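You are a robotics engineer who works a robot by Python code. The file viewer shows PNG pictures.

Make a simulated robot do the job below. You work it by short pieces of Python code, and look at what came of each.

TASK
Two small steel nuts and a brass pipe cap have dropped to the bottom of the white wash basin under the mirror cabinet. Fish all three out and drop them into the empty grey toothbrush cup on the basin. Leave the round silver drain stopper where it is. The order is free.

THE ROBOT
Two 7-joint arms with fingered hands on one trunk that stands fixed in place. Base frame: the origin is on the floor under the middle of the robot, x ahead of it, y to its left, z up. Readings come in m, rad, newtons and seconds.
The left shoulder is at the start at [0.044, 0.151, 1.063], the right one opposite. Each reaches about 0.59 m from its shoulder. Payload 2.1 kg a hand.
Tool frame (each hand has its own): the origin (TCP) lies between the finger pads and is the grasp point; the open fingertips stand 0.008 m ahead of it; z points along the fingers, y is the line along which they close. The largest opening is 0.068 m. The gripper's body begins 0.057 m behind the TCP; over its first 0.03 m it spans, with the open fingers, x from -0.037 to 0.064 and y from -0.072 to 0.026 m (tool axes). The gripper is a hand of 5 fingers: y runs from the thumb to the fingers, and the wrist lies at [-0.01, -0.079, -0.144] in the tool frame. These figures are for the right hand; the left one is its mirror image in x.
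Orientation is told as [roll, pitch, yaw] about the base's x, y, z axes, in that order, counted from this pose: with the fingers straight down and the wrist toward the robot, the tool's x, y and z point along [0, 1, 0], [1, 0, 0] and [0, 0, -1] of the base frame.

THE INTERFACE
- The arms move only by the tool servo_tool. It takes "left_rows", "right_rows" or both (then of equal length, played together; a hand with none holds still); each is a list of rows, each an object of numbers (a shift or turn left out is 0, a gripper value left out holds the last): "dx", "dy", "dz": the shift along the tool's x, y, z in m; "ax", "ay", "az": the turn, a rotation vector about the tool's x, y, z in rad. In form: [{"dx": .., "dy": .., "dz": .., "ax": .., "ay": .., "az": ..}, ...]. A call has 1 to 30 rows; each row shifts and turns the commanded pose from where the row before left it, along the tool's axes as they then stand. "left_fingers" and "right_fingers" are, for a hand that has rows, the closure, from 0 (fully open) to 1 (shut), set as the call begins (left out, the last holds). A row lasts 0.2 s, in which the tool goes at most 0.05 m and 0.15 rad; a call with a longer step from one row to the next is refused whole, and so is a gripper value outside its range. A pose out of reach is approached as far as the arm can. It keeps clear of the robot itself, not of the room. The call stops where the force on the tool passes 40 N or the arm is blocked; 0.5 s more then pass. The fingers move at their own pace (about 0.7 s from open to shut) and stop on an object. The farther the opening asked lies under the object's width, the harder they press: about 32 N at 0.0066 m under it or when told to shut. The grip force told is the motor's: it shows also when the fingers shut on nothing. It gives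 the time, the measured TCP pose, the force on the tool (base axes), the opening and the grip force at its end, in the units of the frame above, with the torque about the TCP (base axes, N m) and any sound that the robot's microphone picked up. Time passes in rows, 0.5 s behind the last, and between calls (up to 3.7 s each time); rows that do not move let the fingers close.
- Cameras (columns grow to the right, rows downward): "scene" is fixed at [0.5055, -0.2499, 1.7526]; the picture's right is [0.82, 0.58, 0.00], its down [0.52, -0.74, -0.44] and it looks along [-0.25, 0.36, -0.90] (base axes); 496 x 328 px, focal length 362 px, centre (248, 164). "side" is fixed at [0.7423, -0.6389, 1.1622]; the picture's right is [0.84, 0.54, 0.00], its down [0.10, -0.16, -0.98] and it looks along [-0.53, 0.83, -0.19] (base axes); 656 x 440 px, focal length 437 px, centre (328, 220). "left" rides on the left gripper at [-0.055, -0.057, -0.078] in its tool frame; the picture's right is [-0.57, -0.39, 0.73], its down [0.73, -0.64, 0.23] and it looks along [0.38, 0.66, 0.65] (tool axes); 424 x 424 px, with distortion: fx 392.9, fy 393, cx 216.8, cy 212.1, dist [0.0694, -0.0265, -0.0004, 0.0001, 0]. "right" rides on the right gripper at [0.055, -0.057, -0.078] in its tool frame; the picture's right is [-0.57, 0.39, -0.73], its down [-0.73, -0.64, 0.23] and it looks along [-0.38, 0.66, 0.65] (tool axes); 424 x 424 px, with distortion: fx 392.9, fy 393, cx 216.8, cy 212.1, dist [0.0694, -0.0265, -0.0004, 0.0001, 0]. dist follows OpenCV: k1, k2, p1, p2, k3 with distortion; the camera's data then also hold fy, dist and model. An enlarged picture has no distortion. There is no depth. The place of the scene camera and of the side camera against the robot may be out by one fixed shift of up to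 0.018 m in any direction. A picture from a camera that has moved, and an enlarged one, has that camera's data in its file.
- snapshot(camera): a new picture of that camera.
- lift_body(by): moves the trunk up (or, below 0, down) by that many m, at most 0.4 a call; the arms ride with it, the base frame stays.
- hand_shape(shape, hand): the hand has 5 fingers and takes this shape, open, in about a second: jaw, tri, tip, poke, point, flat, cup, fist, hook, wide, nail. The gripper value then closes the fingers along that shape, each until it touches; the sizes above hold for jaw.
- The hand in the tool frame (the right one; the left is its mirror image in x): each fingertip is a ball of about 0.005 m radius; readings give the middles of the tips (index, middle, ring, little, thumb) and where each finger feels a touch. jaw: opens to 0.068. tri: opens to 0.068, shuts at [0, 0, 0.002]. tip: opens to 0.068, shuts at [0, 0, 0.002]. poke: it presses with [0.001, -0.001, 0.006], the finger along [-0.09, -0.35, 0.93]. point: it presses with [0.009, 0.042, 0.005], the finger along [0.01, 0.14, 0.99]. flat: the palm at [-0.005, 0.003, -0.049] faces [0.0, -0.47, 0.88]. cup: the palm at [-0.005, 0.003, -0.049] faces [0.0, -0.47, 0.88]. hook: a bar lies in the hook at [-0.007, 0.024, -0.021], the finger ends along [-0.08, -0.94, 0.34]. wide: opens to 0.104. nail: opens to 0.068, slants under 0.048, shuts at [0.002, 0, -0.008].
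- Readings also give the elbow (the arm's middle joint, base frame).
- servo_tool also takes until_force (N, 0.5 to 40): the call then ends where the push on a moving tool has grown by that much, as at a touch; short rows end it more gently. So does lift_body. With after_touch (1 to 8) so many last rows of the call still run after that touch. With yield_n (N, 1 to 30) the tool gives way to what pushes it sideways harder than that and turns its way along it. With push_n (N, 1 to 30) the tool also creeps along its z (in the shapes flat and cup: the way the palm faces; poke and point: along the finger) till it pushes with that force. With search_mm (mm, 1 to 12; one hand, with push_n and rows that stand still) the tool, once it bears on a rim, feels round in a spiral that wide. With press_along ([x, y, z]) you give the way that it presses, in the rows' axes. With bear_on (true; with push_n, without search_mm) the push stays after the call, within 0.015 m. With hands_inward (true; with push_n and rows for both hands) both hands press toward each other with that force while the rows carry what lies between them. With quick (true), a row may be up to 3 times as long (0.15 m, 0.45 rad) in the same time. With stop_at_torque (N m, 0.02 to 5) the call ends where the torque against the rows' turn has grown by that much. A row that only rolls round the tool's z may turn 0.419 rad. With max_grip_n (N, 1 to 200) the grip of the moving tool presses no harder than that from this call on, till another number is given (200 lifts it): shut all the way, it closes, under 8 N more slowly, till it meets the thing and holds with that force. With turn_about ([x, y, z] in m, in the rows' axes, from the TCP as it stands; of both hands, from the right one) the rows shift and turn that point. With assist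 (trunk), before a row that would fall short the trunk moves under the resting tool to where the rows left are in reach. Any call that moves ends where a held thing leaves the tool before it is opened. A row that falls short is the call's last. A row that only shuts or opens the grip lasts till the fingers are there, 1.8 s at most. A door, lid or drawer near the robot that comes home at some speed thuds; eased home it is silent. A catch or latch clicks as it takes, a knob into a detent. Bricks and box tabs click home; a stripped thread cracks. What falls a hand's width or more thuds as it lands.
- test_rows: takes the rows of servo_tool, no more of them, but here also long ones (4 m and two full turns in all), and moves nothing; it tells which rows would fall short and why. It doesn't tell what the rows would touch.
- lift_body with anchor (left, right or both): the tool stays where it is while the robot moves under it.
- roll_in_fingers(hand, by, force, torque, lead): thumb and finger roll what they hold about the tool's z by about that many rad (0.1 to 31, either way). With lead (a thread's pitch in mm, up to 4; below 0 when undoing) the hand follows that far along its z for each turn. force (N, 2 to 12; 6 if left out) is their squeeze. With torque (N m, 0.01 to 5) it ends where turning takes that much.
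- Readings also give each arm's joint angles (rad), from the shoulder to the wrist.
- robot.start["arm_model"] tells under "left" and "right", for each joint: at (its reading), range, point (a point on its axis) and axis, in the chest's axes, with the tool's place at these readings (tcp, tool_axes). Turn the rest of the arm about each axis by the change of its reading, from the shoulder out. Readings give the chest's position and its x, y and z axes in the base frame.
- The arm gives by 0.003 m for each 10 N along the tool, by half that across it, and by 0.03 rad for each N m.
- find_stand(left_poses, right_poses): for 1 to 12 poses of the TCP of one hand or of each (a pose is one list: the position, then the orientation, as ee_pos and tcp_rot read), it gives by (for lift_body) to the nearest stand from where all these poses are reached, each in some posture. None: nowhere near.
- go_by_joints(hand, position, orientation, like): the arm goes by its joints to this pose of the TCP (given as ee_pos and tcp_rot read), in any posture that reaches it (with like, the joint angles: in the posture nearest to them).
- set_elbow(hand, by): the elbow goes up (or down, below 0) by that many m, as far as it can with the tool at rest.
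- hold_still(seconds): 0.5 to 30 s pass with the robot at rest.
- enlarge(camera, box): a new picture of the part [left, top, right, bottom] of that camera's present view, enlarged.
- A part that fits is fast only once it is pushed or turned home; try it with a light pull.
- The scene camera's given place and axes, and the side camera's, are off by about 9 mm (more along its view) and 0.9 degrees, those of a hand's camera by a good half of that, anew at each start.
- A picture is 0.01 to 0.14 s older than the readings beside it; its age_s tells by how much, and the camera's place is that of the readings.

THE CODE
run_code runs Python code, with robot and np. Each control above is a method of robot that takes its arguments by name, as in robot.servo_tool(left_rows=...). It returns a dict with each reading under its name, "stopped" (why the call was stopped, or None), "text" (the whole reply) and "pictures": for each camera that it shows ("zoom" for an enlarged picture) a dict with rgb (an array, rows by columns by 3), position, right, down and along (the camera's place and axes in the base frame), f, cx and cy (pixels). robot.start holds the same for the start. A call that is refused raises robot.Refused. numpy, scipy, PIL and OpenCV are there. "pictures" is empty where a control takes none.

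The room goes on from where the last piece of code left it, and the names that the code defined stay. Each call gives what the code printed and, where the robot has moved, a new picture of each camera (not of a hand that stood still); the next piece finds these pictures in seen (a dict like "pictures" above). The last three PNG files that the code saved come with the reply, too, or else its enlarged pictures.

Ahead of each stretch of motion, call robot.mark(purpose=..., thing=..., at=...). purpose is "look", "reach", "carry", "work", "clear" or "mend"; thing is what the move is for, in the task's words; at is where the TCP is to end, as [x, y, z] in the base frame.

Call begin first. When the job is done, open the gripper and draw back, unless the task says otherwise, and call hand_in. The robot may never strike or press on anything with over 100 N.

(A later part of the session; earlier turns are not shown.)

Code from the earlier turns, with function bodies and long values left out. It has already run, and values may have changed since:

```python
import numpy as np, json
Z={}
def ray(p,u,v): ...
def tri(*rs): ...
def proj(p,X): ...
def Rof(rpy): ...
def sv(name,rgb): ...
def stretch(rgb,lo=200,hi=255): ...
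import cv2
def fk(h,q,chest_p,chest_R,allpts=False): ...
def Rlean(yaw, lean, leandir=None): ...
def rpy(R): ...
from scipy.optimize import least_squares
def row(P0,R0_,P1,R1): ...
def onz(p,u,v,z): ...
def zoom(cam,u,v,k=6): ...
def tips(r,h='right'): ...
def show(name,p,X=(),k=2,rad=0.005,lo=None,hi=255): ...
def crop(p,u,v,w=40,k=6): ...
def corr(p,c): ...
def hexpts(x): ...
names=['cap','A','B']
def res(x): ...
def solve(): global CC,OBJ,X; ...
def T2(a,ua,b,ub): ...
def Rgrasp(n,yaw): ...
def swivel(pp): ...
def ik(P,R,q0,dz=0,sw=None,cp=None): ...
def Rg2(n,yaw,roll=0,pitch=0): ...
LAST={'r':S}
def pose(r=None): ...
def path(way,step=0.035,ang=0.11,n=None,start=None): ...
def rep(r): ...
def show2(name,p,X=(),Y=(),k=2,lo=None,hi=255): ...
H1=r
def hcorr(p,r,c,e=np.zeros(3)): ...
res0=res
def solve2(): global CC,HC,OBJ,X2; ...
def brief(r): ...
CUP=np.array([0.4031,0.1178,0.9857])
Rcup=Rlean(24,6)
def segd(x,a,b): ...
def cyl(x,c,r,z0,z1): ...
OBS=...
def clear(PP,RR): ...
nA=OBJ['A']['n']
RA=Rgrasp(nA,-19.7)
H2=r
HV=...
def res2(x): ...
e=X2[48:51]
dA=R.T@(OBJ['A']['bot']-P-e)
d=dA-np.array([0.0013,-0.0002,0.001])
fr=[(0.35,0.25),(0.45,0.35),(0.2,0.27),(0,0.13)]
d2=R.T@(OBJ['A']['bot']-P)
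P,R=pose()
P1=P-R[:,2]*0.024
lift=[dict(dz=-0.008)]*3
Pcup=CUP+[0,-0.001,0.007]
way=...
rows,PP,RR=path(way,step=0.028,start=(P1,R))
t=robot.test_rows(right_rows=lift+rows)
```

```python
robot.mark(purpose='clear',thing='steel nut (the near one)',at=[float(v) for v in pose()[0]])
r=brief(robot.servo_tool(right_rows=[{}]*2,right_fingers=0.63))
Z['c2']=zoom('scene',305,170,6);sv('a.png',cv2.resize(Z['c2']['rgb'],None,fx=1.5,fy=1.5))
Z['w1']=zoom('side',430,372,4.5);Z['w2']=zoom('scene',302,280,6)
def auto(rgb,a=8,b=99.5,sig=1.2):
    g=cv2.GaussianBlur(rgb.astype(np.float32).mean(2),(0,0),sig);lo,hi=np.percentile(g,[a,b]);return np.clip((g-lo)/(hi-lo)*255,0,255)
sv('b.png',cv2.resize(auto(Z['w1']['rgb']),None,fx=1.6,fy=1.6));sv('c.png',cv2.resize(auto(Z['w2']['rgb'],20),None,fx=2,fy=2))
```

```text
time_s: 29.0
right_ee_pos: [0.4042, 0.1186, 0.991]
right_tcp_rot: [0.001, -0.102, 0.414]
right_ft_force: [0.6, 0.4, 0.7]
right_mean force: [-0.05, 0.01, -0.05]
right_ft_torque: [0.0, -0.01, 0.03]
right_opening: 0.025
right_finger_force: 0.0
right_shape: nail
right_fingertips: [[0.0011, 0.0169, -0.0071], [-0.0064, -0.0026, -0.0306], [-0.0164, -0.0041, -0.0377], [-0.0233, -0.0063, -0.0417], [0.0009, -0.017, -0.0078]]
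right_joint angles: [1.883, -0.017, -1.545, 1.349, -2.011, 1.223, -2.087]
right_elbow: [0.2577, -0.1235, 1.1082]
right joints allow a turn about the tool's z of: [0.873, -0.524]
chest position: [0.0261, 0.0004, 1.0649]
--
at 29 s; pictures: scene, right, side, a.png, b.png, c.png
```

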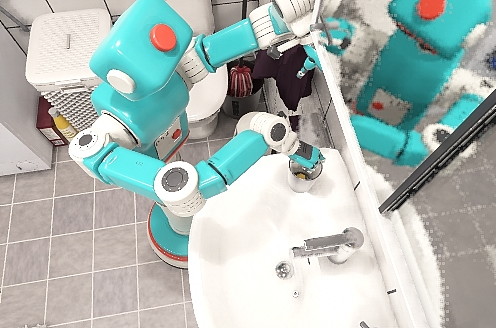

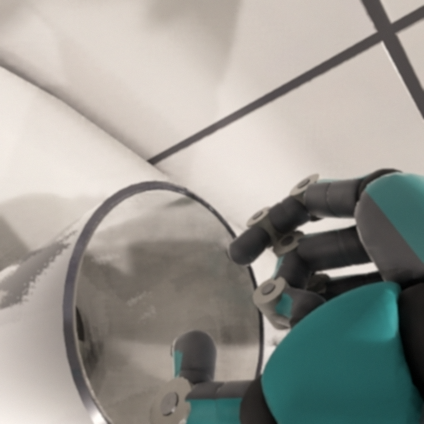

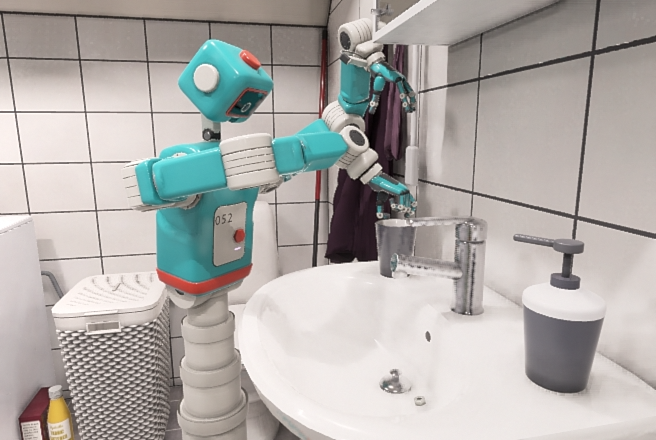

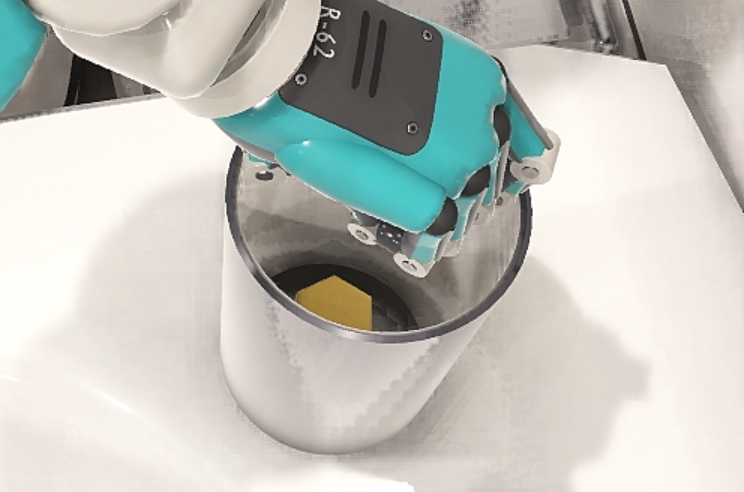

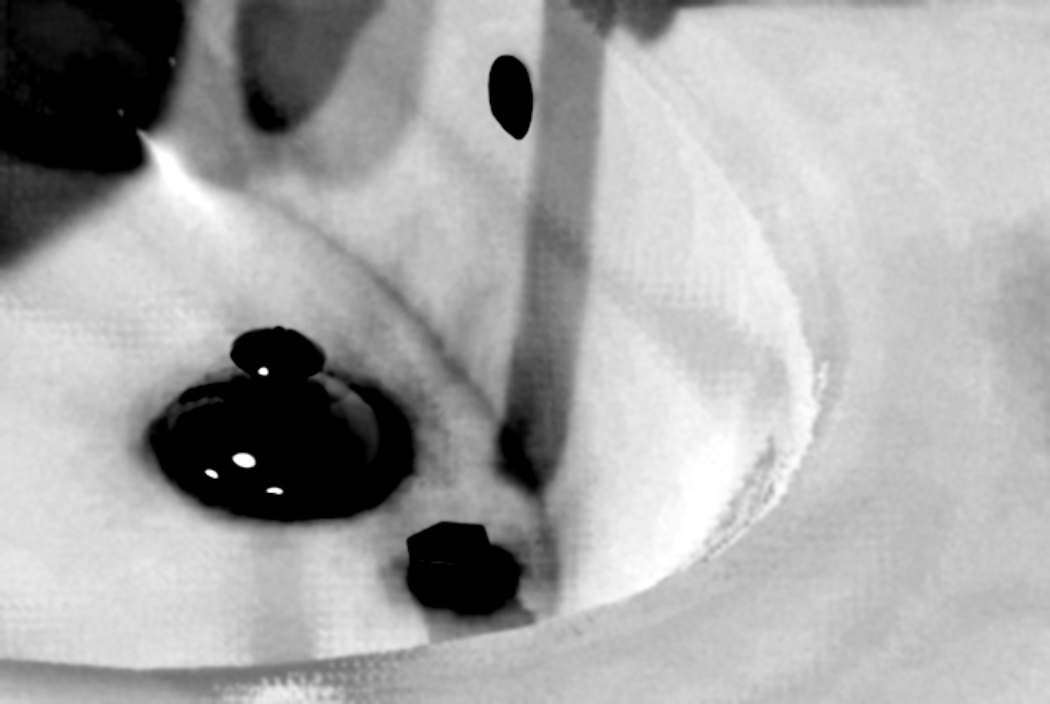

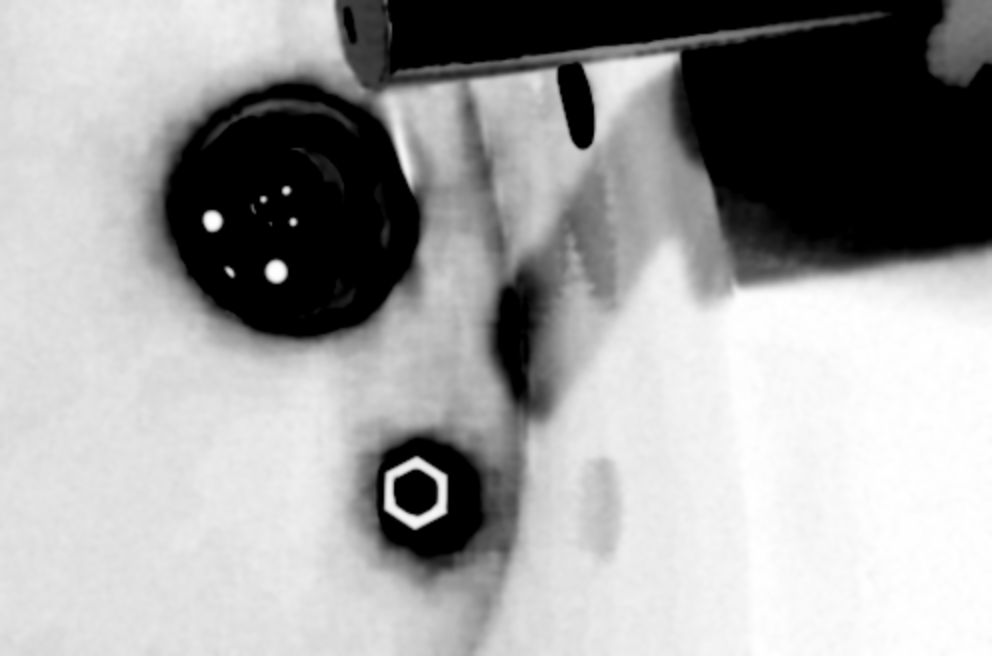

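```python
w1=corr(Z['w1'],CC['side']);w2=corr(Z['w2'],CC['scene'])
B=OBJ['B']['bot'];nB=OBJ['B']['n']
for n,a,b in [('shadow tip',(527,405),(537,492)),('shadow on crease',(508,285),(505,425)),('overflow bottom',(583,148),(520,138))]:
    x,e=tri(ray(w2,a[0]/2,a[1]/2),ray(w1,b[0]/1.6,b[1]/1.6));print(n,x,e,x-B)
cre=np.array([onz(w2,u/2,v/2,0.784) for u,v in [(465,90),(505,270),(525,410),(520,500),(505,580),(478,650)]]);print('crease',cre-B)
cre2=np.array([onz(w1,u/1.6,v/1.6,0.784) for u,v in [(300,220),(400,300),(490,410),(545,510),(555,590)]]);print('crease side',cre2-B)
edge=np.array([onz(w2,u/2,v/2,0.88) for u,v in [(680,70),(732,290),(748,450),(752,640)]]);print('edge',edge-B)
edge2=np.array([onz(w1,u/1.6,v/1.6,0.88) for u,v in [(610,40),(720,170),(800,310),(815,420),(770,510)]]);print('edge side',edge2-B)
# finger joints from the side picture at the cup (tool y,z), taken in the plane x=0.006
Z['c3']=zoom('side',396,200,6);r=LAST['r'];P,R=pose()
p=corr(Z['c3'],CC['side'])
g=[P+R@np.array([0.003,y,z]) for y in np.arange(-0.04,0.051,0.01) for z in np.arange(-0.07,0.001,0.01)]
show2('a.png',p,tips(r)[::4],g,k=1.6)
Z['c4']=zoom('right',85,335,5);sv('b.png',cv2.resize(stretch(Z['c4']['rgb'],20,160),None,fx=1.5,fy=1.5))
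```

```text
shadow tip [ 0.548  -0.0721  0.7847] [0.0009, 0.0009] [0.0074 0.0276 0.0058]
shadow on crease [ 0.5332 -0.0532  0.7849] [0.0002, 0.0002] [-0.0074  0.0464  0.006 ]
overflow bottom [ 0.5288 -0.0342  0.84  ] [0.001, 0.001] [-0.0118  0.0654  0.0611]
crease [[-0.0363  0.0759  0.0051]
 [-0.0097  0.0488  0.0051]
 [ 0.0084  0.027   0.0051]
 [ 0.0168  0.0112  0.0051]
 [ 0.0224 -0.0038  0.0051]
 [ 0.0249 -0.0185  0.0051]]
crease side [[-0.0791  0.1058  0.0051]
 [-0.0453  0.0839  0.0051]
 [-0.0124  0.0517  0.0051]
 [ 0.0097  0.023   0.0051]
 [ 0.0202 -0.0013  0.0051]]
edge [[-0.0044  0.0793  0.1011]
 [ 0.0246  0.0493  0.1011]
 [ 0.0415  0.026   0.1011]
 [ 0.0587 -0.0024  0.1011]]
edge side [[ 0.0144  0.0364  0.1011]
 [ 0.0484 -0.0054  0.1011]
 [ 0.0737 -0.0464  0.1011]
 [ 0.0845 -0.0779  0.1011]
 [ 0.0854 -0.1054  0.1011]]
at 29 s; pictures: a.png, b.png
```

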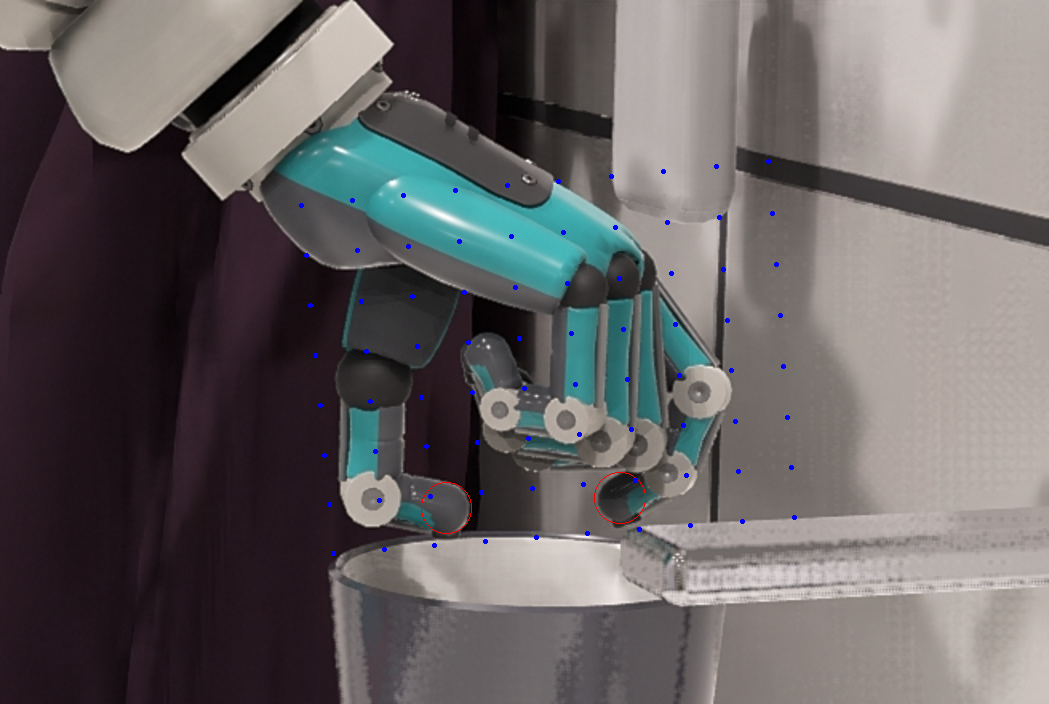

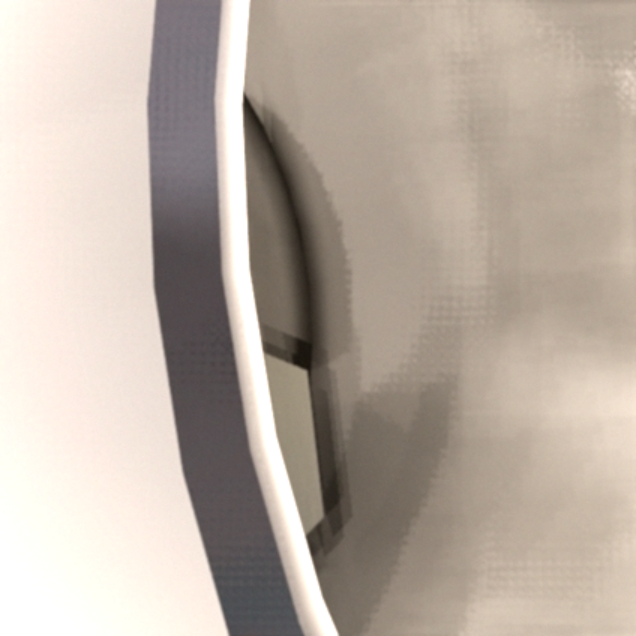

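```python
from scipy.interpolate import splprep,splev
cr=np.array([[-0.0791,0.1058],[-0.0453,0.0839],[-0.011,0.050],[0.009,0.025],[0.0162,0.0108],[0.0215,-0.003],[0.0245,-0.0185],[0.024,-0.035],[0.02,-0.05]])
tck,_=splprep(cr.T,s=0);cu=np.array(splev(np.linspace(0,1,300),tck)).T;du=np.array(splev(np.linspace(0,1,300),tck,der=1)).T
nu=np.c_[-du[:,1],du[:,0]];nu/=np.linalg.norm(nu,axis=1)[:,None]
def wall(x):
    v=x-B;i=np.argmin(np.linalg.norm(cu-v[:2],axis=1));s=(v[:2]-cu[i])@nu[i]
    if v[2]>0.11: return max(v[2]-0.105,(0.18*(v[2]-0.005)-s))
    return (0.18*(v[2]-0.005)-s)*0.984
FS={'tip':((0.001,0.017,-0.007),0.0055),'dip':((0.002,0.0275,-0.0115),0.006),'pip':((0.004,0.034,-0.0265),0.0065),'mcp':((0.007,0.021,-0.05),0.008),'mid':((-0.007,0.022,-0.016),0.006),'ring':((-0.017,0.019,-0.017),0.006),'lit':((-0.027,0.015,-0.022),0.006),'th':((0.001,-0.017,-0.0078),0.0055),'thj':((0.001,-0.031,-0.009),0.006),'cam':((0.06,-0.065,-0.087),0.02),'brk':((0.035,-0.055,-0.095),0.016)}
qn=np.array([1.45,0.29,-1.87,1.1,-2.27,1.17,-1.7])
for yaw in [-25,-30,-36]:
  for roll in [0,8,13,18]:
    R=Rg2(nB,yaw,roll);P=B+R@np.array([-0.002,-0.002,0.002])
    w={k:round(float(wall(P+R@np.array(c))-r_)*1000) for k,(c,r_) in FS.items()}
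    fl={k:round(float(((P+R@np.array(c)-B)@nB-r_)*1000)) for k,(c,r_) in FS.items() if k in('mid','ring','lit')}
    q,e,pp=ik(P,R,qn,0,15)
    print(yaw,roll,R[:,2].round(2),w,fl,'\n    ',q.round(2),round(e,4),'reach',np.linalg.norm(pp[5]-pp[1]).round(3),'el',pp[3].round(3),'wr',pp[5].round(3))
```

```text
-25 0 [ 0.23  0.   -0.97] {'tip': 6, 'dip': -1, 'pip': -2, 'mcp': 13, 'mid': 10, 'ring': 17, 'lit': 26, 'th': 26, 'thj': 32, 'cam': 0, 'brk': 27} {'mid': 8, 'ring': 9, 'lit': 14} 
     [ 1.31 -0.07 -1.89  0.24 -2.32  0.63 -1.7 ] 0.002 reach 0.423 el [ 0.245 -0.112  0.978] wr [ 0.429 -0.076  0.899]
-25 8 [ 0.29  0.13 -0.95] {'tip': 6, 'dip': 0, 'pip': 0, 'mcp': 18, 'mid': 10, 'ring': 17, 'lit': 24, 'th': 27, 'thj': 33, 'cam': 14, 'brk': 41} {'mid': 7, 'ring': 6, 'lit': 10} 
     [ 1.34  0.12 -1.89  0.56 -2.48  0.6  -1.42] 0.0 reach 0.418 el [ 0.251 -0.152  0.983] wr [ 0.424 -0.093  0.894]
-25 13 [ 0.32  0.2  -0.93] {'tip': 6, 'dip': 0, 'pip': 1, 'mcp': 20, 'mid': 10, 'ring': 16, 'lit': 24, 'th': 27, 'thj': 33, 'cam': 22, 'brk': 49} {'mid': 6, 'ring': 4, 'lit': 7} 
     [ 1.34  0.18 -1.89  0.65 -2.57  0.54 -1.29] 0.0 reach 0.414 el [ 0.25  -0.166  0.983] wr [ 0.42  -0.104  0.89 ]
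-25 18 [ 0.35  0.28 -0.89] {'tip': 6, 'dip': 0, 'pip': 2, 'mcp': 22, 'mid': 10, 'ring': 16, 'lit': 23, 'th': 27, 'thj': 33, 'cam': 31, 'brk': 57} {'mid': 5, 'ring': 2, 'lit': 4} 
     [ 1.33  0.23 -1.88  0.7  -2.67  0.47 -1.16] 0.0 reach 0.412 el [ 0.249 -0.177  0.981] wr [ 0.416 -0.114  0.884]
-30 0 [ 0.23  0.   -0.97] {'tip': 6, 'dip': 0, 'pip': 0, 'mcp': 14, 'mid': 11, 'ring': 19, 'lit': 28, 'th': 25, 'thj': 29, 'cam': -7, 'brk': 22} {'mid': 8, 'ring': 9, 'lit': 14} 
     [ 1.31 -0.08 -1.89  0.24 -2.33  0.69 -1.61] 0.0046 reach 0.423 el [ 0.245 -0.109  0.979] wr [ 0.429 -0.07   0.901]
-30 8 [ 0.3   0.12 -0.95] {'tip': 7, 'dip': 1, 'pip': 2, 'mcp': 19, 'mid': 12, 'ring': 19, 'lit': 27, 'th': 25, 'thj': 30, 'cam': 7, 'brk': 36} {'mid': 7, 'ring': 6, 'lit': 10} 
     [ 1.33  0.07 -1.9   0.5  -2.46  0.64 -1.37] 0.0 reach 0.42 el [ 0.25  -0.142  0.982] wr [ 0.425 -0.085  0.894]
-30 13 [ 0.34  0.19 -0.92] {'tip': 7, 'dip': 1, 'pip': 3, 'mcp': 21, 'mid': 12, 'ring': 18, 'lit': 26, 'th': 26, 'thj': 30, 'cam': 16, 'brk': 44} {'mid': 6, 'ring': 4, 'lit': 7} 
     [ 1.34  0.15 -1.89  0.62 -2.56  0.6  -1.21] 0.0 reach 0.415 el [ 0.251 -0.16   0.982] wr [ 0.42  -0.096  0.89 ]
-30 18 [ 0.37  0.27 -0.89] {'tip': 7, 'dip': 2, 'pip': 4, 'mcp': 24, 'mid': 12, 'ring': 18, 'lit': 25, 'th': 26, 'thj': 31, 'cam': 25, 'brk': 52} {'mid': 5, 'ring': 2, 'lit': 4} 
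     [ 1.33  0.21 -1.89  0.7  -2.68  0.55 -1.07] 0.0 reach 0.412 el [ 0.249 -0.172  0.981] wr [ 0.415 -0.106  0.884]
-36 0 [ 0.23  0.   -0.97] {'tip': 8, 'dip': 2, 'pip': 2, 'mcp': 15, 'mid': 13, 'ring': 21, 'lit': 31, 'th': 23, 'thj': 26, 'cam': -14, 'brk': 16} {'mid': 8, 'ring': 9, 'lit': 14} 
     [ 1.32 -0.09 -1.9   0.24 -2.33  0.75 -1.51] 0.0081 reach 0.423 el [ 0.245 -0.106  0.98 ] wr [ 0.428 -0.064  0.902]
-36 8 [ 0.31  0.11 -0.94] {'tip': 8, 'dip': 3, 'pip': 4, 'mcp': 20, 'mid': 14, 'ring': 21, 'lit': 30, 'th': 24, 'thj': 27, 'cam': 0, 'brk': 30} {'mid': 7, 'ring': 6, 'lit': 10} 
     [ 1.31 -0.03 -1.9   0.33 -2.38  0.66 -1.37] 0.0 reach 0.423 el [ 0.247 -0.121  0.978] wr [ 0.427 -0.076  0.895]
-36 13 [ 0.36  0.18 -0.92] {'tip': 8, 'dip': 3, 'pip': 5, 'mcp': 23, 'mid': 14, 'ring': 21, 'lit': 30, 'th': 24, 'thj': 27, 'cam': 9, 'brk': 38} {'mid': 6, 'ring': 4, 'lit': 7} 
     [ 1.33  0.1  -1.9   0.57 -2.54  0.67 -1.15] 0.0 reach 0.417 el [ 0.25  -0.149  0.981] wr [ 0.421 -0.086  0.89 ]
-36 18 [ 0.4   0.25 -0.88] {'tip': 9, 'dip': 4, 'pip': 6, 'mcp': 26, 'mid': 14, 'ring': 21, 'lit': 29, 'th': 24, 'thj': 28, 'cam': 18, 'brk': 47} {'mid': 5, 'ring': 2, 'lit': 4} 
     [ 1.33  0.17 -1.9   0.67 -2.66  0.63 -0.99] 0.0 reach 0.413 el [ 0.25  -0.164  0.98 ] wr [ 0.415 -0.095  0.884]
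at 29 s; pictures: none, as the robot has not moved
```

```python
# stopper outline from the scene camera
w2=corr(Z['sc1'],CC['scene']);pp_=np.array([onz(w2,u,v,0.7735) for u,v in [(209,185),(287,185),(248,146),(248,224)]]);STP=pp_.mean(0);print(STP,np.linalg.norm(pp_-STP,axis=1),np.linalg.norm((STP-B)[:2]))
OBS['wall']=lambda x:wall(x) if x[2]<0.89 else 0.2
RB=Rg2(nB,-32,13);zB=RB[:,2]
PB=B+RB@np.array([-0.0013,-0.0015,0.002]);PhB=PB-zB*0.028
wayB=[([0.400,0.083,1.011],Rlean(19,6)),([0.395,0.008,0.995],Rlean(5,8)),([0.405,-0.06,0.925],Rg2(nB,-12,4,0)),([0.462,-0.100,0.85],Rg2(nB,-26,11)),(PhB,RB)]
rows,PP,RR=path(wayB,step=0.033);print(PP.round(3));clear(PP,RR)
print(robot.test_rows(right_rows=rows+[dict(dz=0.014),dict(dz=0.014),dict(dz=0.004),dict(dz=0.004)])['text'])
q=np.array(LAST['r']['right_joint angles'])
for P_,R_ in list(zip(PP,RR))[::2]+[(PhB,RB),(PB,RB)]:
    q,e,pp=ik(P_,R_,q,0,12);print(q.round(2),round(e,4),pp[3].round(3),pp[5].round(3))
```

```text
[ 0.4871 -0.0641  0.7735] [0.0245 0.0245 0.0241 0.0238] 0.06425193357870833
[[ 0.404  0.119  0.991]
 [ 0.402  0.104  1.003]
 [ 0.399  0.075  1.011]
 [ 0.397  0.043  1.006]
 [ 0.395  0.012  0.996]
 [ 0.396 -0.014  0.981]
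 [ 0.399 -0.037  0.957]
 [ 0.404 -0.056  0.93 ]
 [ 0.413 -0.072  0.907]
 [ 0.431 -0.087  0.882]
 [ 0.452 -0.098  0.859]
 [ 0.475 -0.102  0.839]
 [ 0.5   -0.104  0.82 ]
 [ 0.52  -0.105  0.808]
 [ 0.53  -0.105  0.802]]
spout [0.144, 0.139, 0.123, 0.099, 0.077, 0.06, 0.046, 0.032, 0.032, 0.041, 0.047, 0.05, 0.038, 0.034, 0.035] sphere 4
lever [0.137, 0.127, 0.108, 0.087, 0.073, 0.067, 0.063, 0.073, 0.085, 0.095, 0.104, 0.099, 0.099, 0.095, 0.092] sphere 4
cup [0.005, 0.017, 0.025, 0.039, 0.063, 0.082, 0.074, 0.071, 0.076, 0.082, 0.088, 0.092, 0.098, 0.105, 0.109] sphere 10
stopper [0.258, 0.26, 0.254, 0.238, 0.222, 0.203, 0.175, 0.148, 0.124, 0.096, 0.07, 0.047, 0.024, 0.011, 0.01] sphere 7
wall [0.156, 0.156, 0.156, 0.156, 0.156, 0.156, 0.156, 0.156, 0.156, 0.109, 0.092, 0.074, 0.048, 0.028, 0.017] sphere 4
every row is in reach
right fingertips at the last pose, as now bent (base frame): [[0.554, -0.109, 0.78], [0.527, -0.109, 0.796], [0.517, -0.117, 0.798], [0.511, -0.123, 0.799], [0.526, -0.09, 0.774]]
[ 1.94 -0.02 -1.63  1.35 -1.94  1.16 -2.06] 0.0 [ 0.257 -0.12   1.119] [0.323 0.072 1.126]
[ 2.    0.15 -1.6   1.55 -1.94  1.27 -1.94] 0.0 [ 0.255 -0.157  1.133] [0.312 0.037 1.145]
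[ 2.    0.37 -1.65  1.83 -2.05  1.38 -1.71] 0.0 [ 0.249 -0.205  1.129] [ 0.298 -0.008  1.128]
[ 1.92  0.54 -1.77  2.02 -2.26  1.39 -1.44] 0.0 [ 0.242 -0.242  1.107] [ 0.292 -0.046  1.081]
[ 1.78  0.64 -1.87  2.02 -2.51  1.35 -1.22] 0.0 [ 0.236 -0.261  1.076] [ 0.299 -0.074  1.026]
[ 1.62  0.63 -1.89  1.76 -2.65  1.17 -1.1 ] 0.0 [ 0.236 -0.259  1.045] [ 0.336 -0.096  0.975]
[ 1.48  0.47 -1.86  1.32 -2.68  0.96 -1.09] 0.0 [ 0.247 -0.227  1.016] [ 0.382 -0.099  0.934]
[ 1.41  0.31 -1.84  0.95 -2.62  0.79 -1.15] 0.0 [ 0.253 -0.193  1.   ] [ 0.411 -0.097  0.916]
[ 1.41  0.31 -1.84  0.95 -2.62  0.79 -1.15] 0.0 [ 0.253 -0.193  1.   ] [ 0.411 -0.097  0.916]
[ 1.32  0.13 -1.84  0.59 -2.58  0.63 -1.22] 0.0 [ 0.25  -0.155  0.98 ] [ 0.421 -0.092  0.89 ]
at 29 s; pictures: scene, side
```

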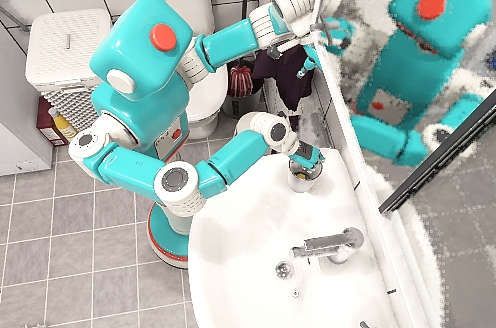

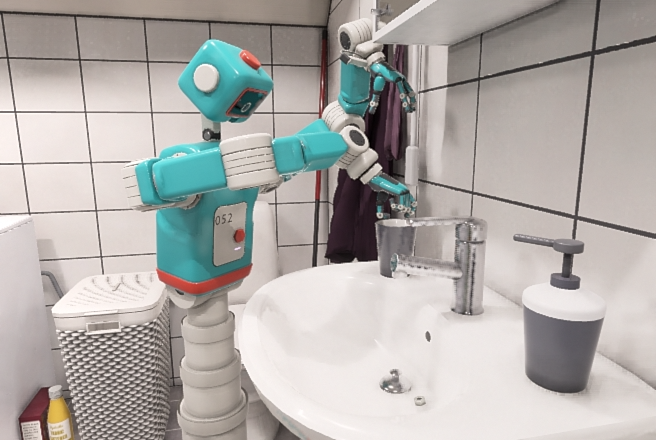

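```python
wayB=[([0.400,0.083,1.011],Rlean(19,6)),([0.395,0.008,0.995],Rlean(5,8)),([0.405,-0.062,0.925],Rg2(nB,-12,4,0)),([0.468,-0.106,0.853],Rg2(nB,-26,11)),(PhB,RB)]
rows,PP,RR=path(wayB,step=0.033);clear(PP[-6:],RR[-6:])
t=robot.test_rows(right_rows=rows)['text'];print(t)
if 'every row' in t:
    robot.mark(purpose='reach',thing='steel nut (the far one)',at=[float(v) for v in PB])
    r=brief(robot.servo_tool(right_rows=rows,right_fingers=0.68));H3=r;TP=tips(r)
    top,bot,_=hexpts(OBJ['B']['x'])
    Z['h3r']=robot.enlarge(camera='right',box=[70,190,294,414])['pictures']['zoom']
    crz=[B+np.r_[c,0.005] for c in cu[90:260:8]]
    show2('a.png',hcorr(Z['h3r'],r,HC),TP[::4],list(top)+crz,k=2)
    u,v=proj(hcorr(r['pictures']['right'],r,HC),OBJ['B']['top']);Z['h3b']=zoom('right',u-4,v,5)
    show2('b.png',hcorr(Z['h3b'],r,HC),[],list(top),k=2)
    Z['h3s']=zoom('side',412,380);show2('c.png',corr(Z['h3s'],CC['side']),TP[::4],list(top),k=1.5)
    P,R=pose();print('B bottom in tool',R.T@(B-P))
```

```text
spout [0.041, 0.046, 0.043, 0.034, 0.033, 0.035] sphere 8
lever [0.093, 0.098, 0.093, 0.095, 0.093, 0.092] sphere 0
cup [0.087, 0.094, 0.096, 0.101, 0.106, 0.109] sphere 8
stopper [0.1, 0.075, 0.053, 0.026, 0.012, 0.01] sphere 7
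wall [0.117, 0.094, 0.073, 0.047, 0.027, 0.017] sphere 4
every row is in reach
right fingertips at the last pose, as now bent (base frame): [[0.541, -0.116, 0.813], [0.514, -0.116, 0.829], [0.505, -0.124, 0.831], [0.499, -0.13, 0.832], [0.513, -0.097, 0.807]]
time_s: 32.3
right_ee_pos: [0.529, -0.1045, 0.8017]
right_tcp_rot: [0.355, -0.19, -0.577]
right_ft_force: [0.6, 0.2, -0.4]
right_ft_torque: [0.02, 0.0, 0.01]
right_opening: 0.0209
right_finger_force: 0.1
right_shape: nail
right_fingertips: [[0.0009, 0.0165, -0.0066], [-0.0064, -0.0026, -0.0306], [-0.0152, -0.0051, -0.0357], [-0.0241, -0.0061, -0.0411], [0.002, -0.0161, -0.008]]
right_joint angles: [1.367, 0.328, -1.728, 0.97, -2.676, 0.822, -1.215]
right_elbow: [0.2458, -0.1973, 0.9906]
right joints allow a turn about the tool's z of: [0.524, -1.222]
chest position: [0.0264, -0.0002, 1.0653]
--
Traceback (most recent call last):
  File "code29", line 12, in <module>
    u,v=proj(hcorr(r['pictures']['right'],r,HC),OBJ['B']['top']);Z['h3b']=zoom('right',u-4,v,5)
                   ~~~~~~~~~~~~~^^^^^^^^^
KeyError: 'right'
at 32 s; pictures: scene, right, side, a.png
```

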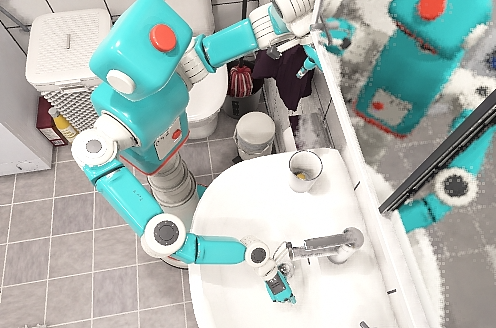

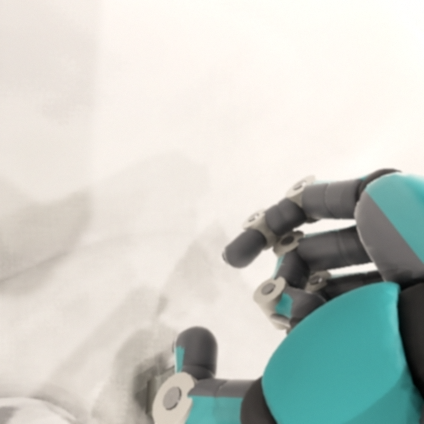

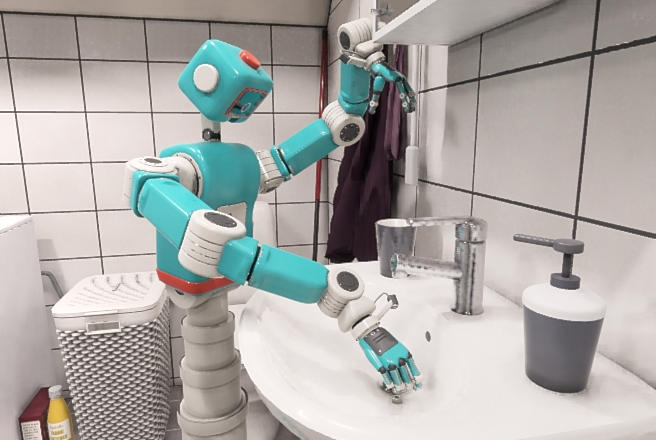

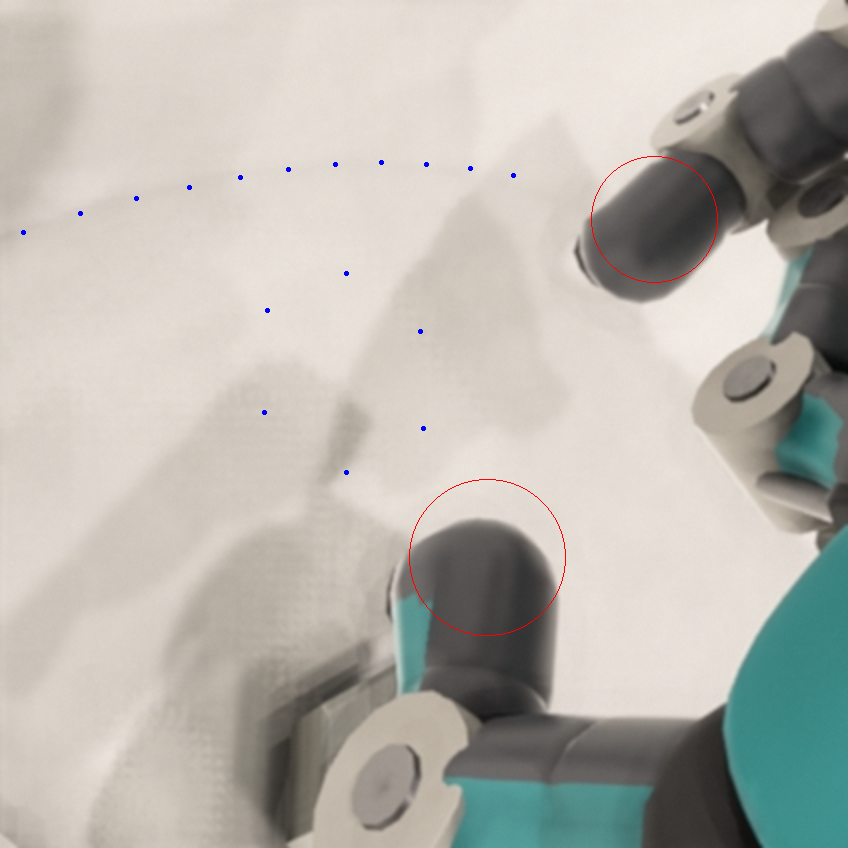

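```python
r=H3;TP=tips(r);top,bot,_=hexpts(OBJ['B']['x'])
Z['h3s']=zoom('side',400,385);show2('a.png',corr(Z['h3s'],CC['side']),TP[::4],list(top)+[STP,STP+[0,0,0.022]],k=1.6)
Z['h3c']=zoom('scene',285,285);show2('b.png',corr(Z['h3c'],CC['scene']),TP[::4],list(top)+[STP],k=2)
Z['h3b']=zoom('right',150,390,4);show2('c.png',hcorr(Z['h3b'],r,HC),[],[],k=2,lo=40,hi=240)
```

```text
at 32 s; pictures: a.png, b.png, c.png
```

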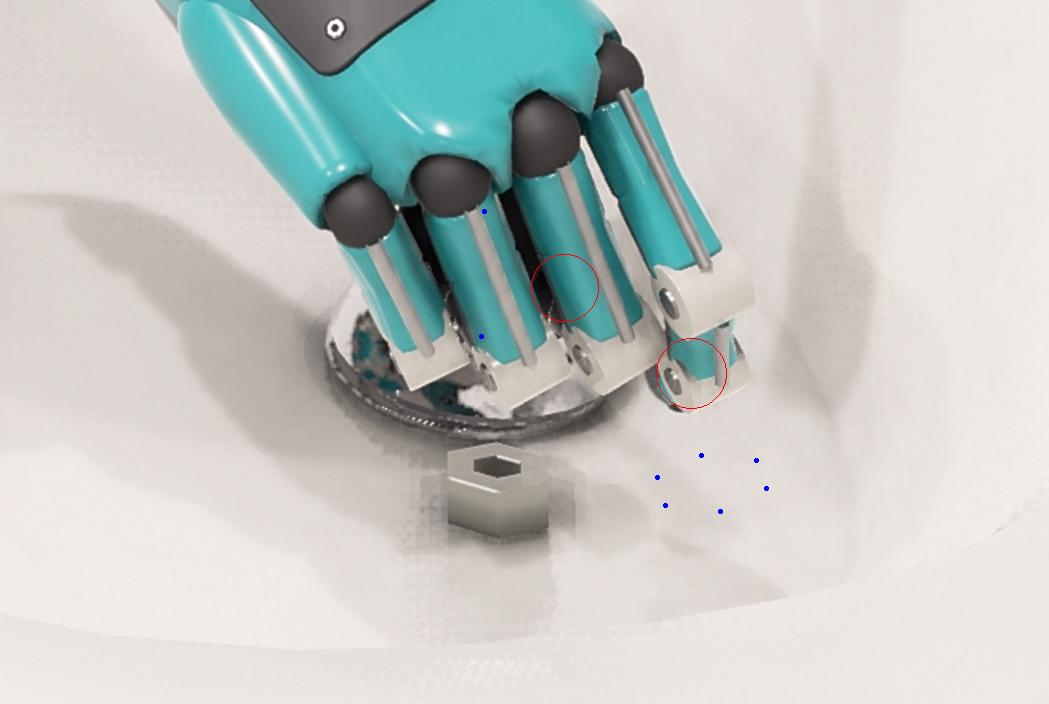

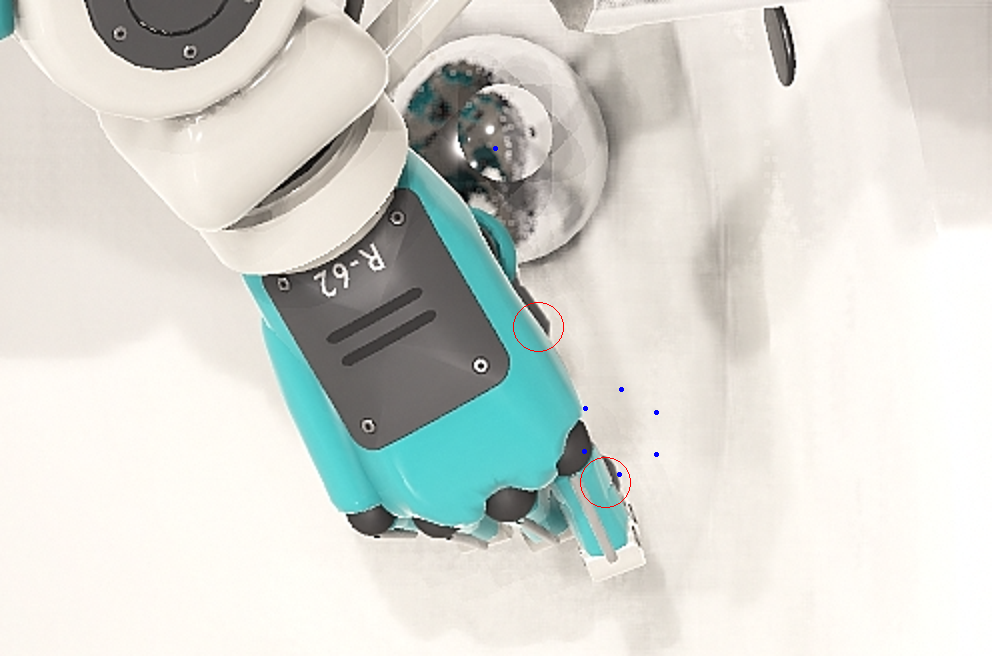

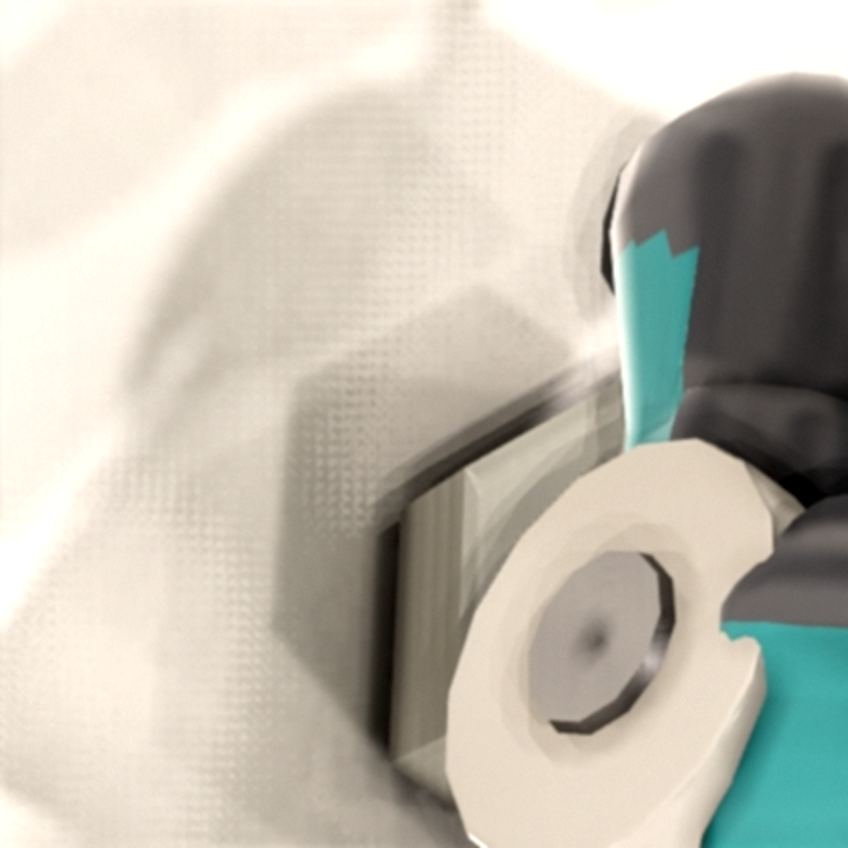

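```python
u0,v0=int(498/1.6)-45,int(490/1.6)-45
a=Z['h3s']['rgb'][v0:v0+90,u0:u0+90];sv('a.png',cv2.resize(stretch(a,80,230),None,fx=8,fy=8,interpolation=cv2.INTER_CUBIC))
z2=zoom('side',400,385);print(np.abs(z2['rgb'].astype(float)-Z['h3s']['rgb']).mean())
```

```text
0.8033883037694013
at 32 s; pictures: a.png
```

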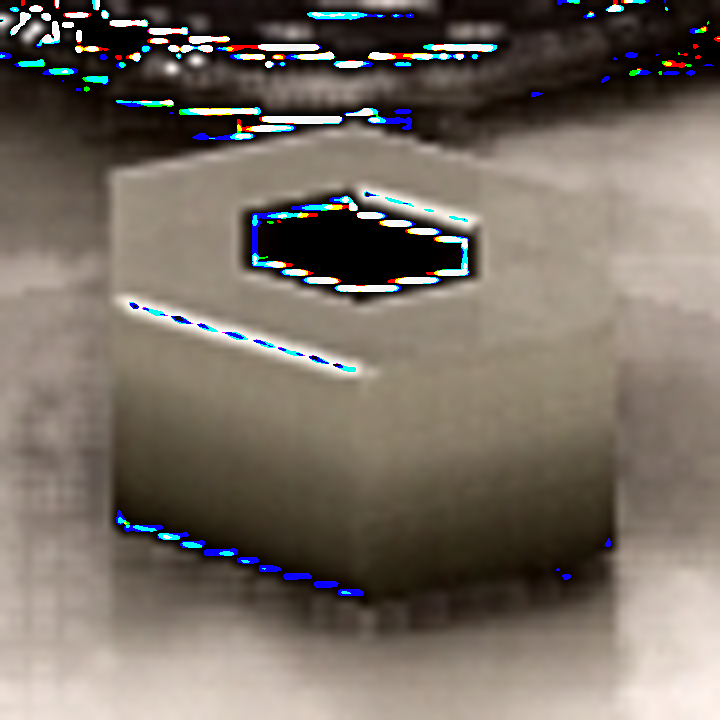

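```python
ps=corr(Z['h3s'],CC['side']);ph=hcorr(Z['h3b'],H3,HC)
tS=np.array([(352,120),(607,196),(617,325),(370,378),(112,302),(108,171)])/8+[u0,v0]
bS={4:np.array([114,528])/8+[u0,v0],3:np.array([370,604])/8+[u0,v0],2:np.array([616,552])/8+[u0,v0]}
xB=OBJ['B']['x'].copy()
def f(x,hand=None):
    top,bot,_=hexpts(np.r_[x[:6],xB[6],xB[7]]);r=[]
    for j in range(6): r+=list((proj(ps,top[j])-tS[j])/0.7)
    for j,uv in bS.items(): r+=list((proj(ps,bot[j])-uv)/0.7)
    if hand is not None:
        for kind,j,uv in hand: r+=list((proj(ph,(top if kind=='t' else bot)[j%6])-np.array(uv)/2)/10)
    else: r.append((x[2]-0.782)/0.003)
    return r
s=least_squares(f,np.r_[0.51,-0.11,0.782,0,0,np.radians(115)],x_scale=0.01);print(s.x,np.sqrt(np.mean(s.fun**2)))
top,bot,nn=hexpts(np.r_[s.x,xB[6:]]);print([ (proj(ph,t)*2).round() for t in top],[ (proj(ph,t)*2).round() for t in bot])
best=None
for j in range(6):
  for dj in (1,-1):
    hand=[('t',j,(466,469)),('b',j,(412,503)),('b',j+dj,(392,764))]
    s2=least_squares(f,s.x,args=(hand,),x_scale=0.01)
    if best is None or s2.cost<best[0].cost: best=(s2,j,dj)
s2=best[0];print(best[1:],s2.x,s2.fun.round(1))
xn=np.r_[s2.x,xB[6:]];top,bot,nn=hexpts(xn);B2=xn[:3]-nn*xn[7]
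print('bot',B2,'n',nn,'flat',(np.degrees(xn[5])+30)%60,'to stopper',np.linalg.norm((B2-STP)[:2]),np.degrees(np.arctan2(*(STP-B2)[1::-1])))
P,R=pose();print('in tool',R.T@(B2-P),'tips above',[( (t-B2)@nn).round(4) for t in tips(H3)])
show2('a.png',ph,[],list(top)+list(bot),k=2)
```

```text
[ 0.5092 -0.1083  0.7825 -0.1204 -0.0786  2.0146] 0.21025125441374215
[array([584., 691.]), array([583., 432.]), array([765., 324.]), array([946., 452.]), array([963., 697.]), array([784., 828.])] [array([513., 729.]), array([515., 480.]), array([692., 373.]), array([867., 496.]), array([880., 733.]), array([704., 861.])]
(1, -1) [ 0.508  -0.1053  0.7803 -0.1153 -0.0812  2.0085] [ 0.5  0.2 -0.2 -0.  -0.2  0.1 -0.4  0.4  0.3  0.1  0.5  0.4  0.3 -0.6
 -0.1  0.   0.2 -0.6  0.9  0.9  0.3  1.5  0.9  1.1]
bot [ 0.5085 -0.106   0.7736] n [-0.0809  0.1149  0.9901] flat 25.08080335300494 to stopper 0.04707131319345016 117.04536292475818
in tool [-0.0202 -0.0213  0.0186] tips above [np.float64(0.0337), np.float64(0.0517), np.float64(0.0527), np.float64(0.0541), np.float64(0.0335)]
at 32 s; pictures: a.png
```

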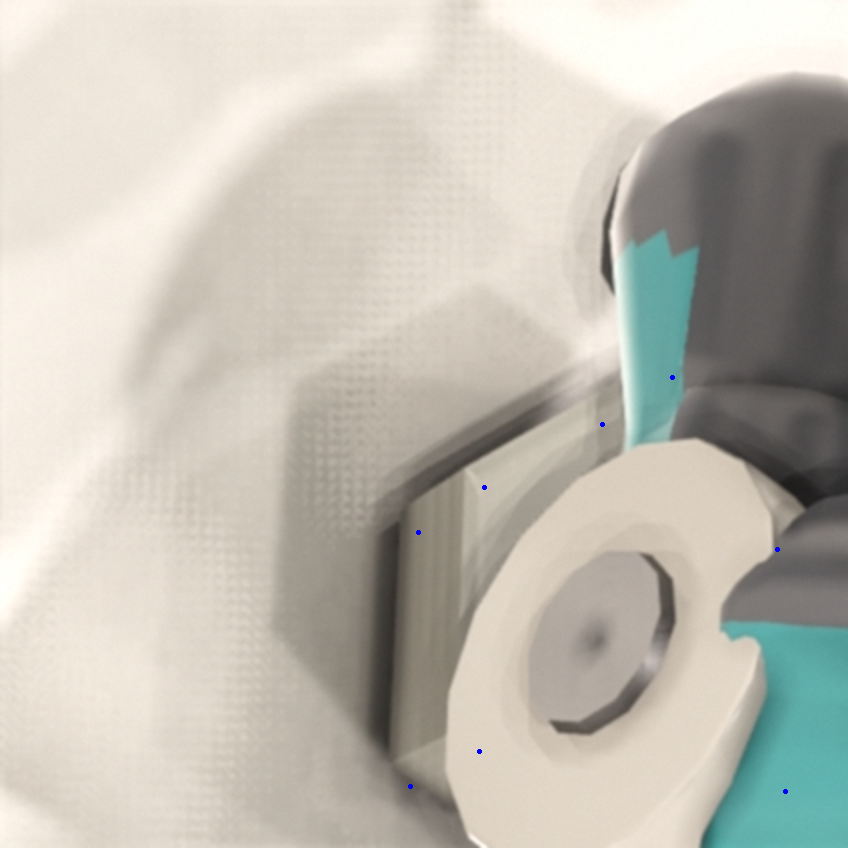

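```python
nB2=nn.copy();OBS['stopper']=lambda x:min(cyl(x,STP,0.0245,0.76,0.779),cyl(x,STP,0.011,0.76,0.80))
q=np.array(H3['right_joint angles'])
for yaw,roll in [(25,0),(25,-5),(22,-5),(25,-8)]:
    R=Rg2(nB2,yaw,roll)
    for h in (0.025,0):
        qq,e,pp=ik(B2-R[:,2]*h,R,np.array([1.4,0.3,-1.8,0.9,-2,0.6,-2.5]),0,8);print(yaw,roll,h,qq.round(2),round(e,4),pp[3].round(3),pp[5].round(3),np.linalg.norm(pp[5]-pp[1]).round(3))
RB2=Rg2(nB2,24,-6);PB2=B2+RB2@np.array([-0.0013,0.0002,0.002]);PhB2=PB2-RB2[:,2]*0.028
rows,PP,RR=path([([0.517,-0.110,0.806],Rg2(nB2,-4,5,3)),(PhB2,RB2)],step=0.02,ang=0.13);print(PP.round(3));clear(list(PP)+[PB2],list(RR)+[RB2])
print([round(float(min((P_+R_@np.array(c)-B2)@nB2-r_ for c,r_ in FS.values())),3) for P_,R_ in zip(PP,RR)])
print(robot.test_rows(right_rows=rows+[dict(dz=0.014),dict(dz=0.014),dict(dz=0.005)])['text'])
```

```text
25 0 0.025 [ 1.43  0.37 -1.74  0.89 -1.91  0.59 -2.87] 0.0 [ 0.252 -0.206  1.008] [ 0.427 -0.129  0.94 ] 0.401
25 0 0 [ 1.37  0.3  -1.74  0.73 -1.82  0.52 -3.  ] 0.0 [ 0.251 -0.191  0.993] [ 0.429 -0.132  0.916] 0.411
25 -5 0.025 [ 1.43  0.36 -1.75  0.96 -2.11  0.64 -2.72] 0.0 [ 0.252 -0.205  1.008] [ 0.421 -0.116  0.938] 0.396
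25 -5 0 [ 1.37  0.3  -1.75  0.79 -2.06  0.55 -2.82] 0.0 [ 0.251 -0.192  0.993] [ 0.424 -0.121  0.914] 0.407
22 -5 0.025 [ 1.43  0.36 -1.75  0.97 -2.17  0.66 -2.62] 0.0 [ 0.252 -0.204  1.008] [ 0.42  -0.112  0.938] 0.396
22 -5 0 [ 1.37  0.3  -1.75  0.81 -2.13  0.57 -2.7 ] 0.0 [ 0.251 -0.191  0.993] [ 0.423 -0.117  0.914] 0.406
25 -8 0.025 [ 1.43  0.36 -1.76  0.98 -2.21  0.67 -2.65] 0.0 [ 0.252 -0.203  1.007] [ 0.417 -0.108  0.937] 0.394
25 -8 0 [ 1.36  0.3  -1.75  0.82 -2.18  0.58 -2.73] 0.0 [ 0.251 -0.191  0.993] [ 0.421 -0.114  0.913] 0.405
[[ 0.529 -0.104  0.802]
 [ 0.528 -0.106  0.803]
 [ 0.526 -0.108  0.804]
 [ 0.523 -0.109  0.805]
 [ 0.521 -0.11   0.806]
 [ 0.519 -0.11   0.806]
 [ 0.516 -0.11   0.806]
 [ 0.514 -0.109  0.805]
 [ 0.511 -0.107  0.804]
 [ 0.509 -0.105  0.802]
 [ 0.507 -0.103  0.8  ]
 [ 0.506 -0.102  0.799]]
spout [0.036, 0.033, 0.029, 0.025, 0.02, 0.016, 0.013, 0.017, 0.02, 0.022, 0.024, 0.025, 0.038] sphere 0
lever [0.093, 0.09, 0.084, 0.079, 0.073, 0.067, 0.064, 0.067, 0.07, 0.073, 0.075, 0.076, 0.096] sphere 0
cup [0.109, 0.11, 0.11, 0.11, 0.109, 0.109, 0.108, 0.108, 0.109, 0.111, 0.113, 0.115, 0.125] sphere 8
stopper [0.01, 0.012, 0.017, 0.021, 0.024, 0.028, 0.031, 0.033, 0.033, 0.029, 0.026, 0.024, 0.016] sphere 7
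wall [0.017, 0.017, 0.016, 0.016, 0.015, 0.015, 0.015, 0.016, 0.017, 0.017, 0.017, 0.017, 0.012] sphere 4
[0.027, 0.028, 0.03, 0.032, 0.032, 0.032, 0.032, 0.032, 0.031, 0.029, 0.028, 0.027]
every row is in reach
right fingertips at the last pose, as now bent (base frame): [[0.524, -0.101, 0.775], [0.507, -0.11, 0.799], [0.508, -0.119, 0.807], [0.509, -0.125, 0.813], [0.495, -0.114, 0.775]]
at 32 s; pictures: scene, side
```

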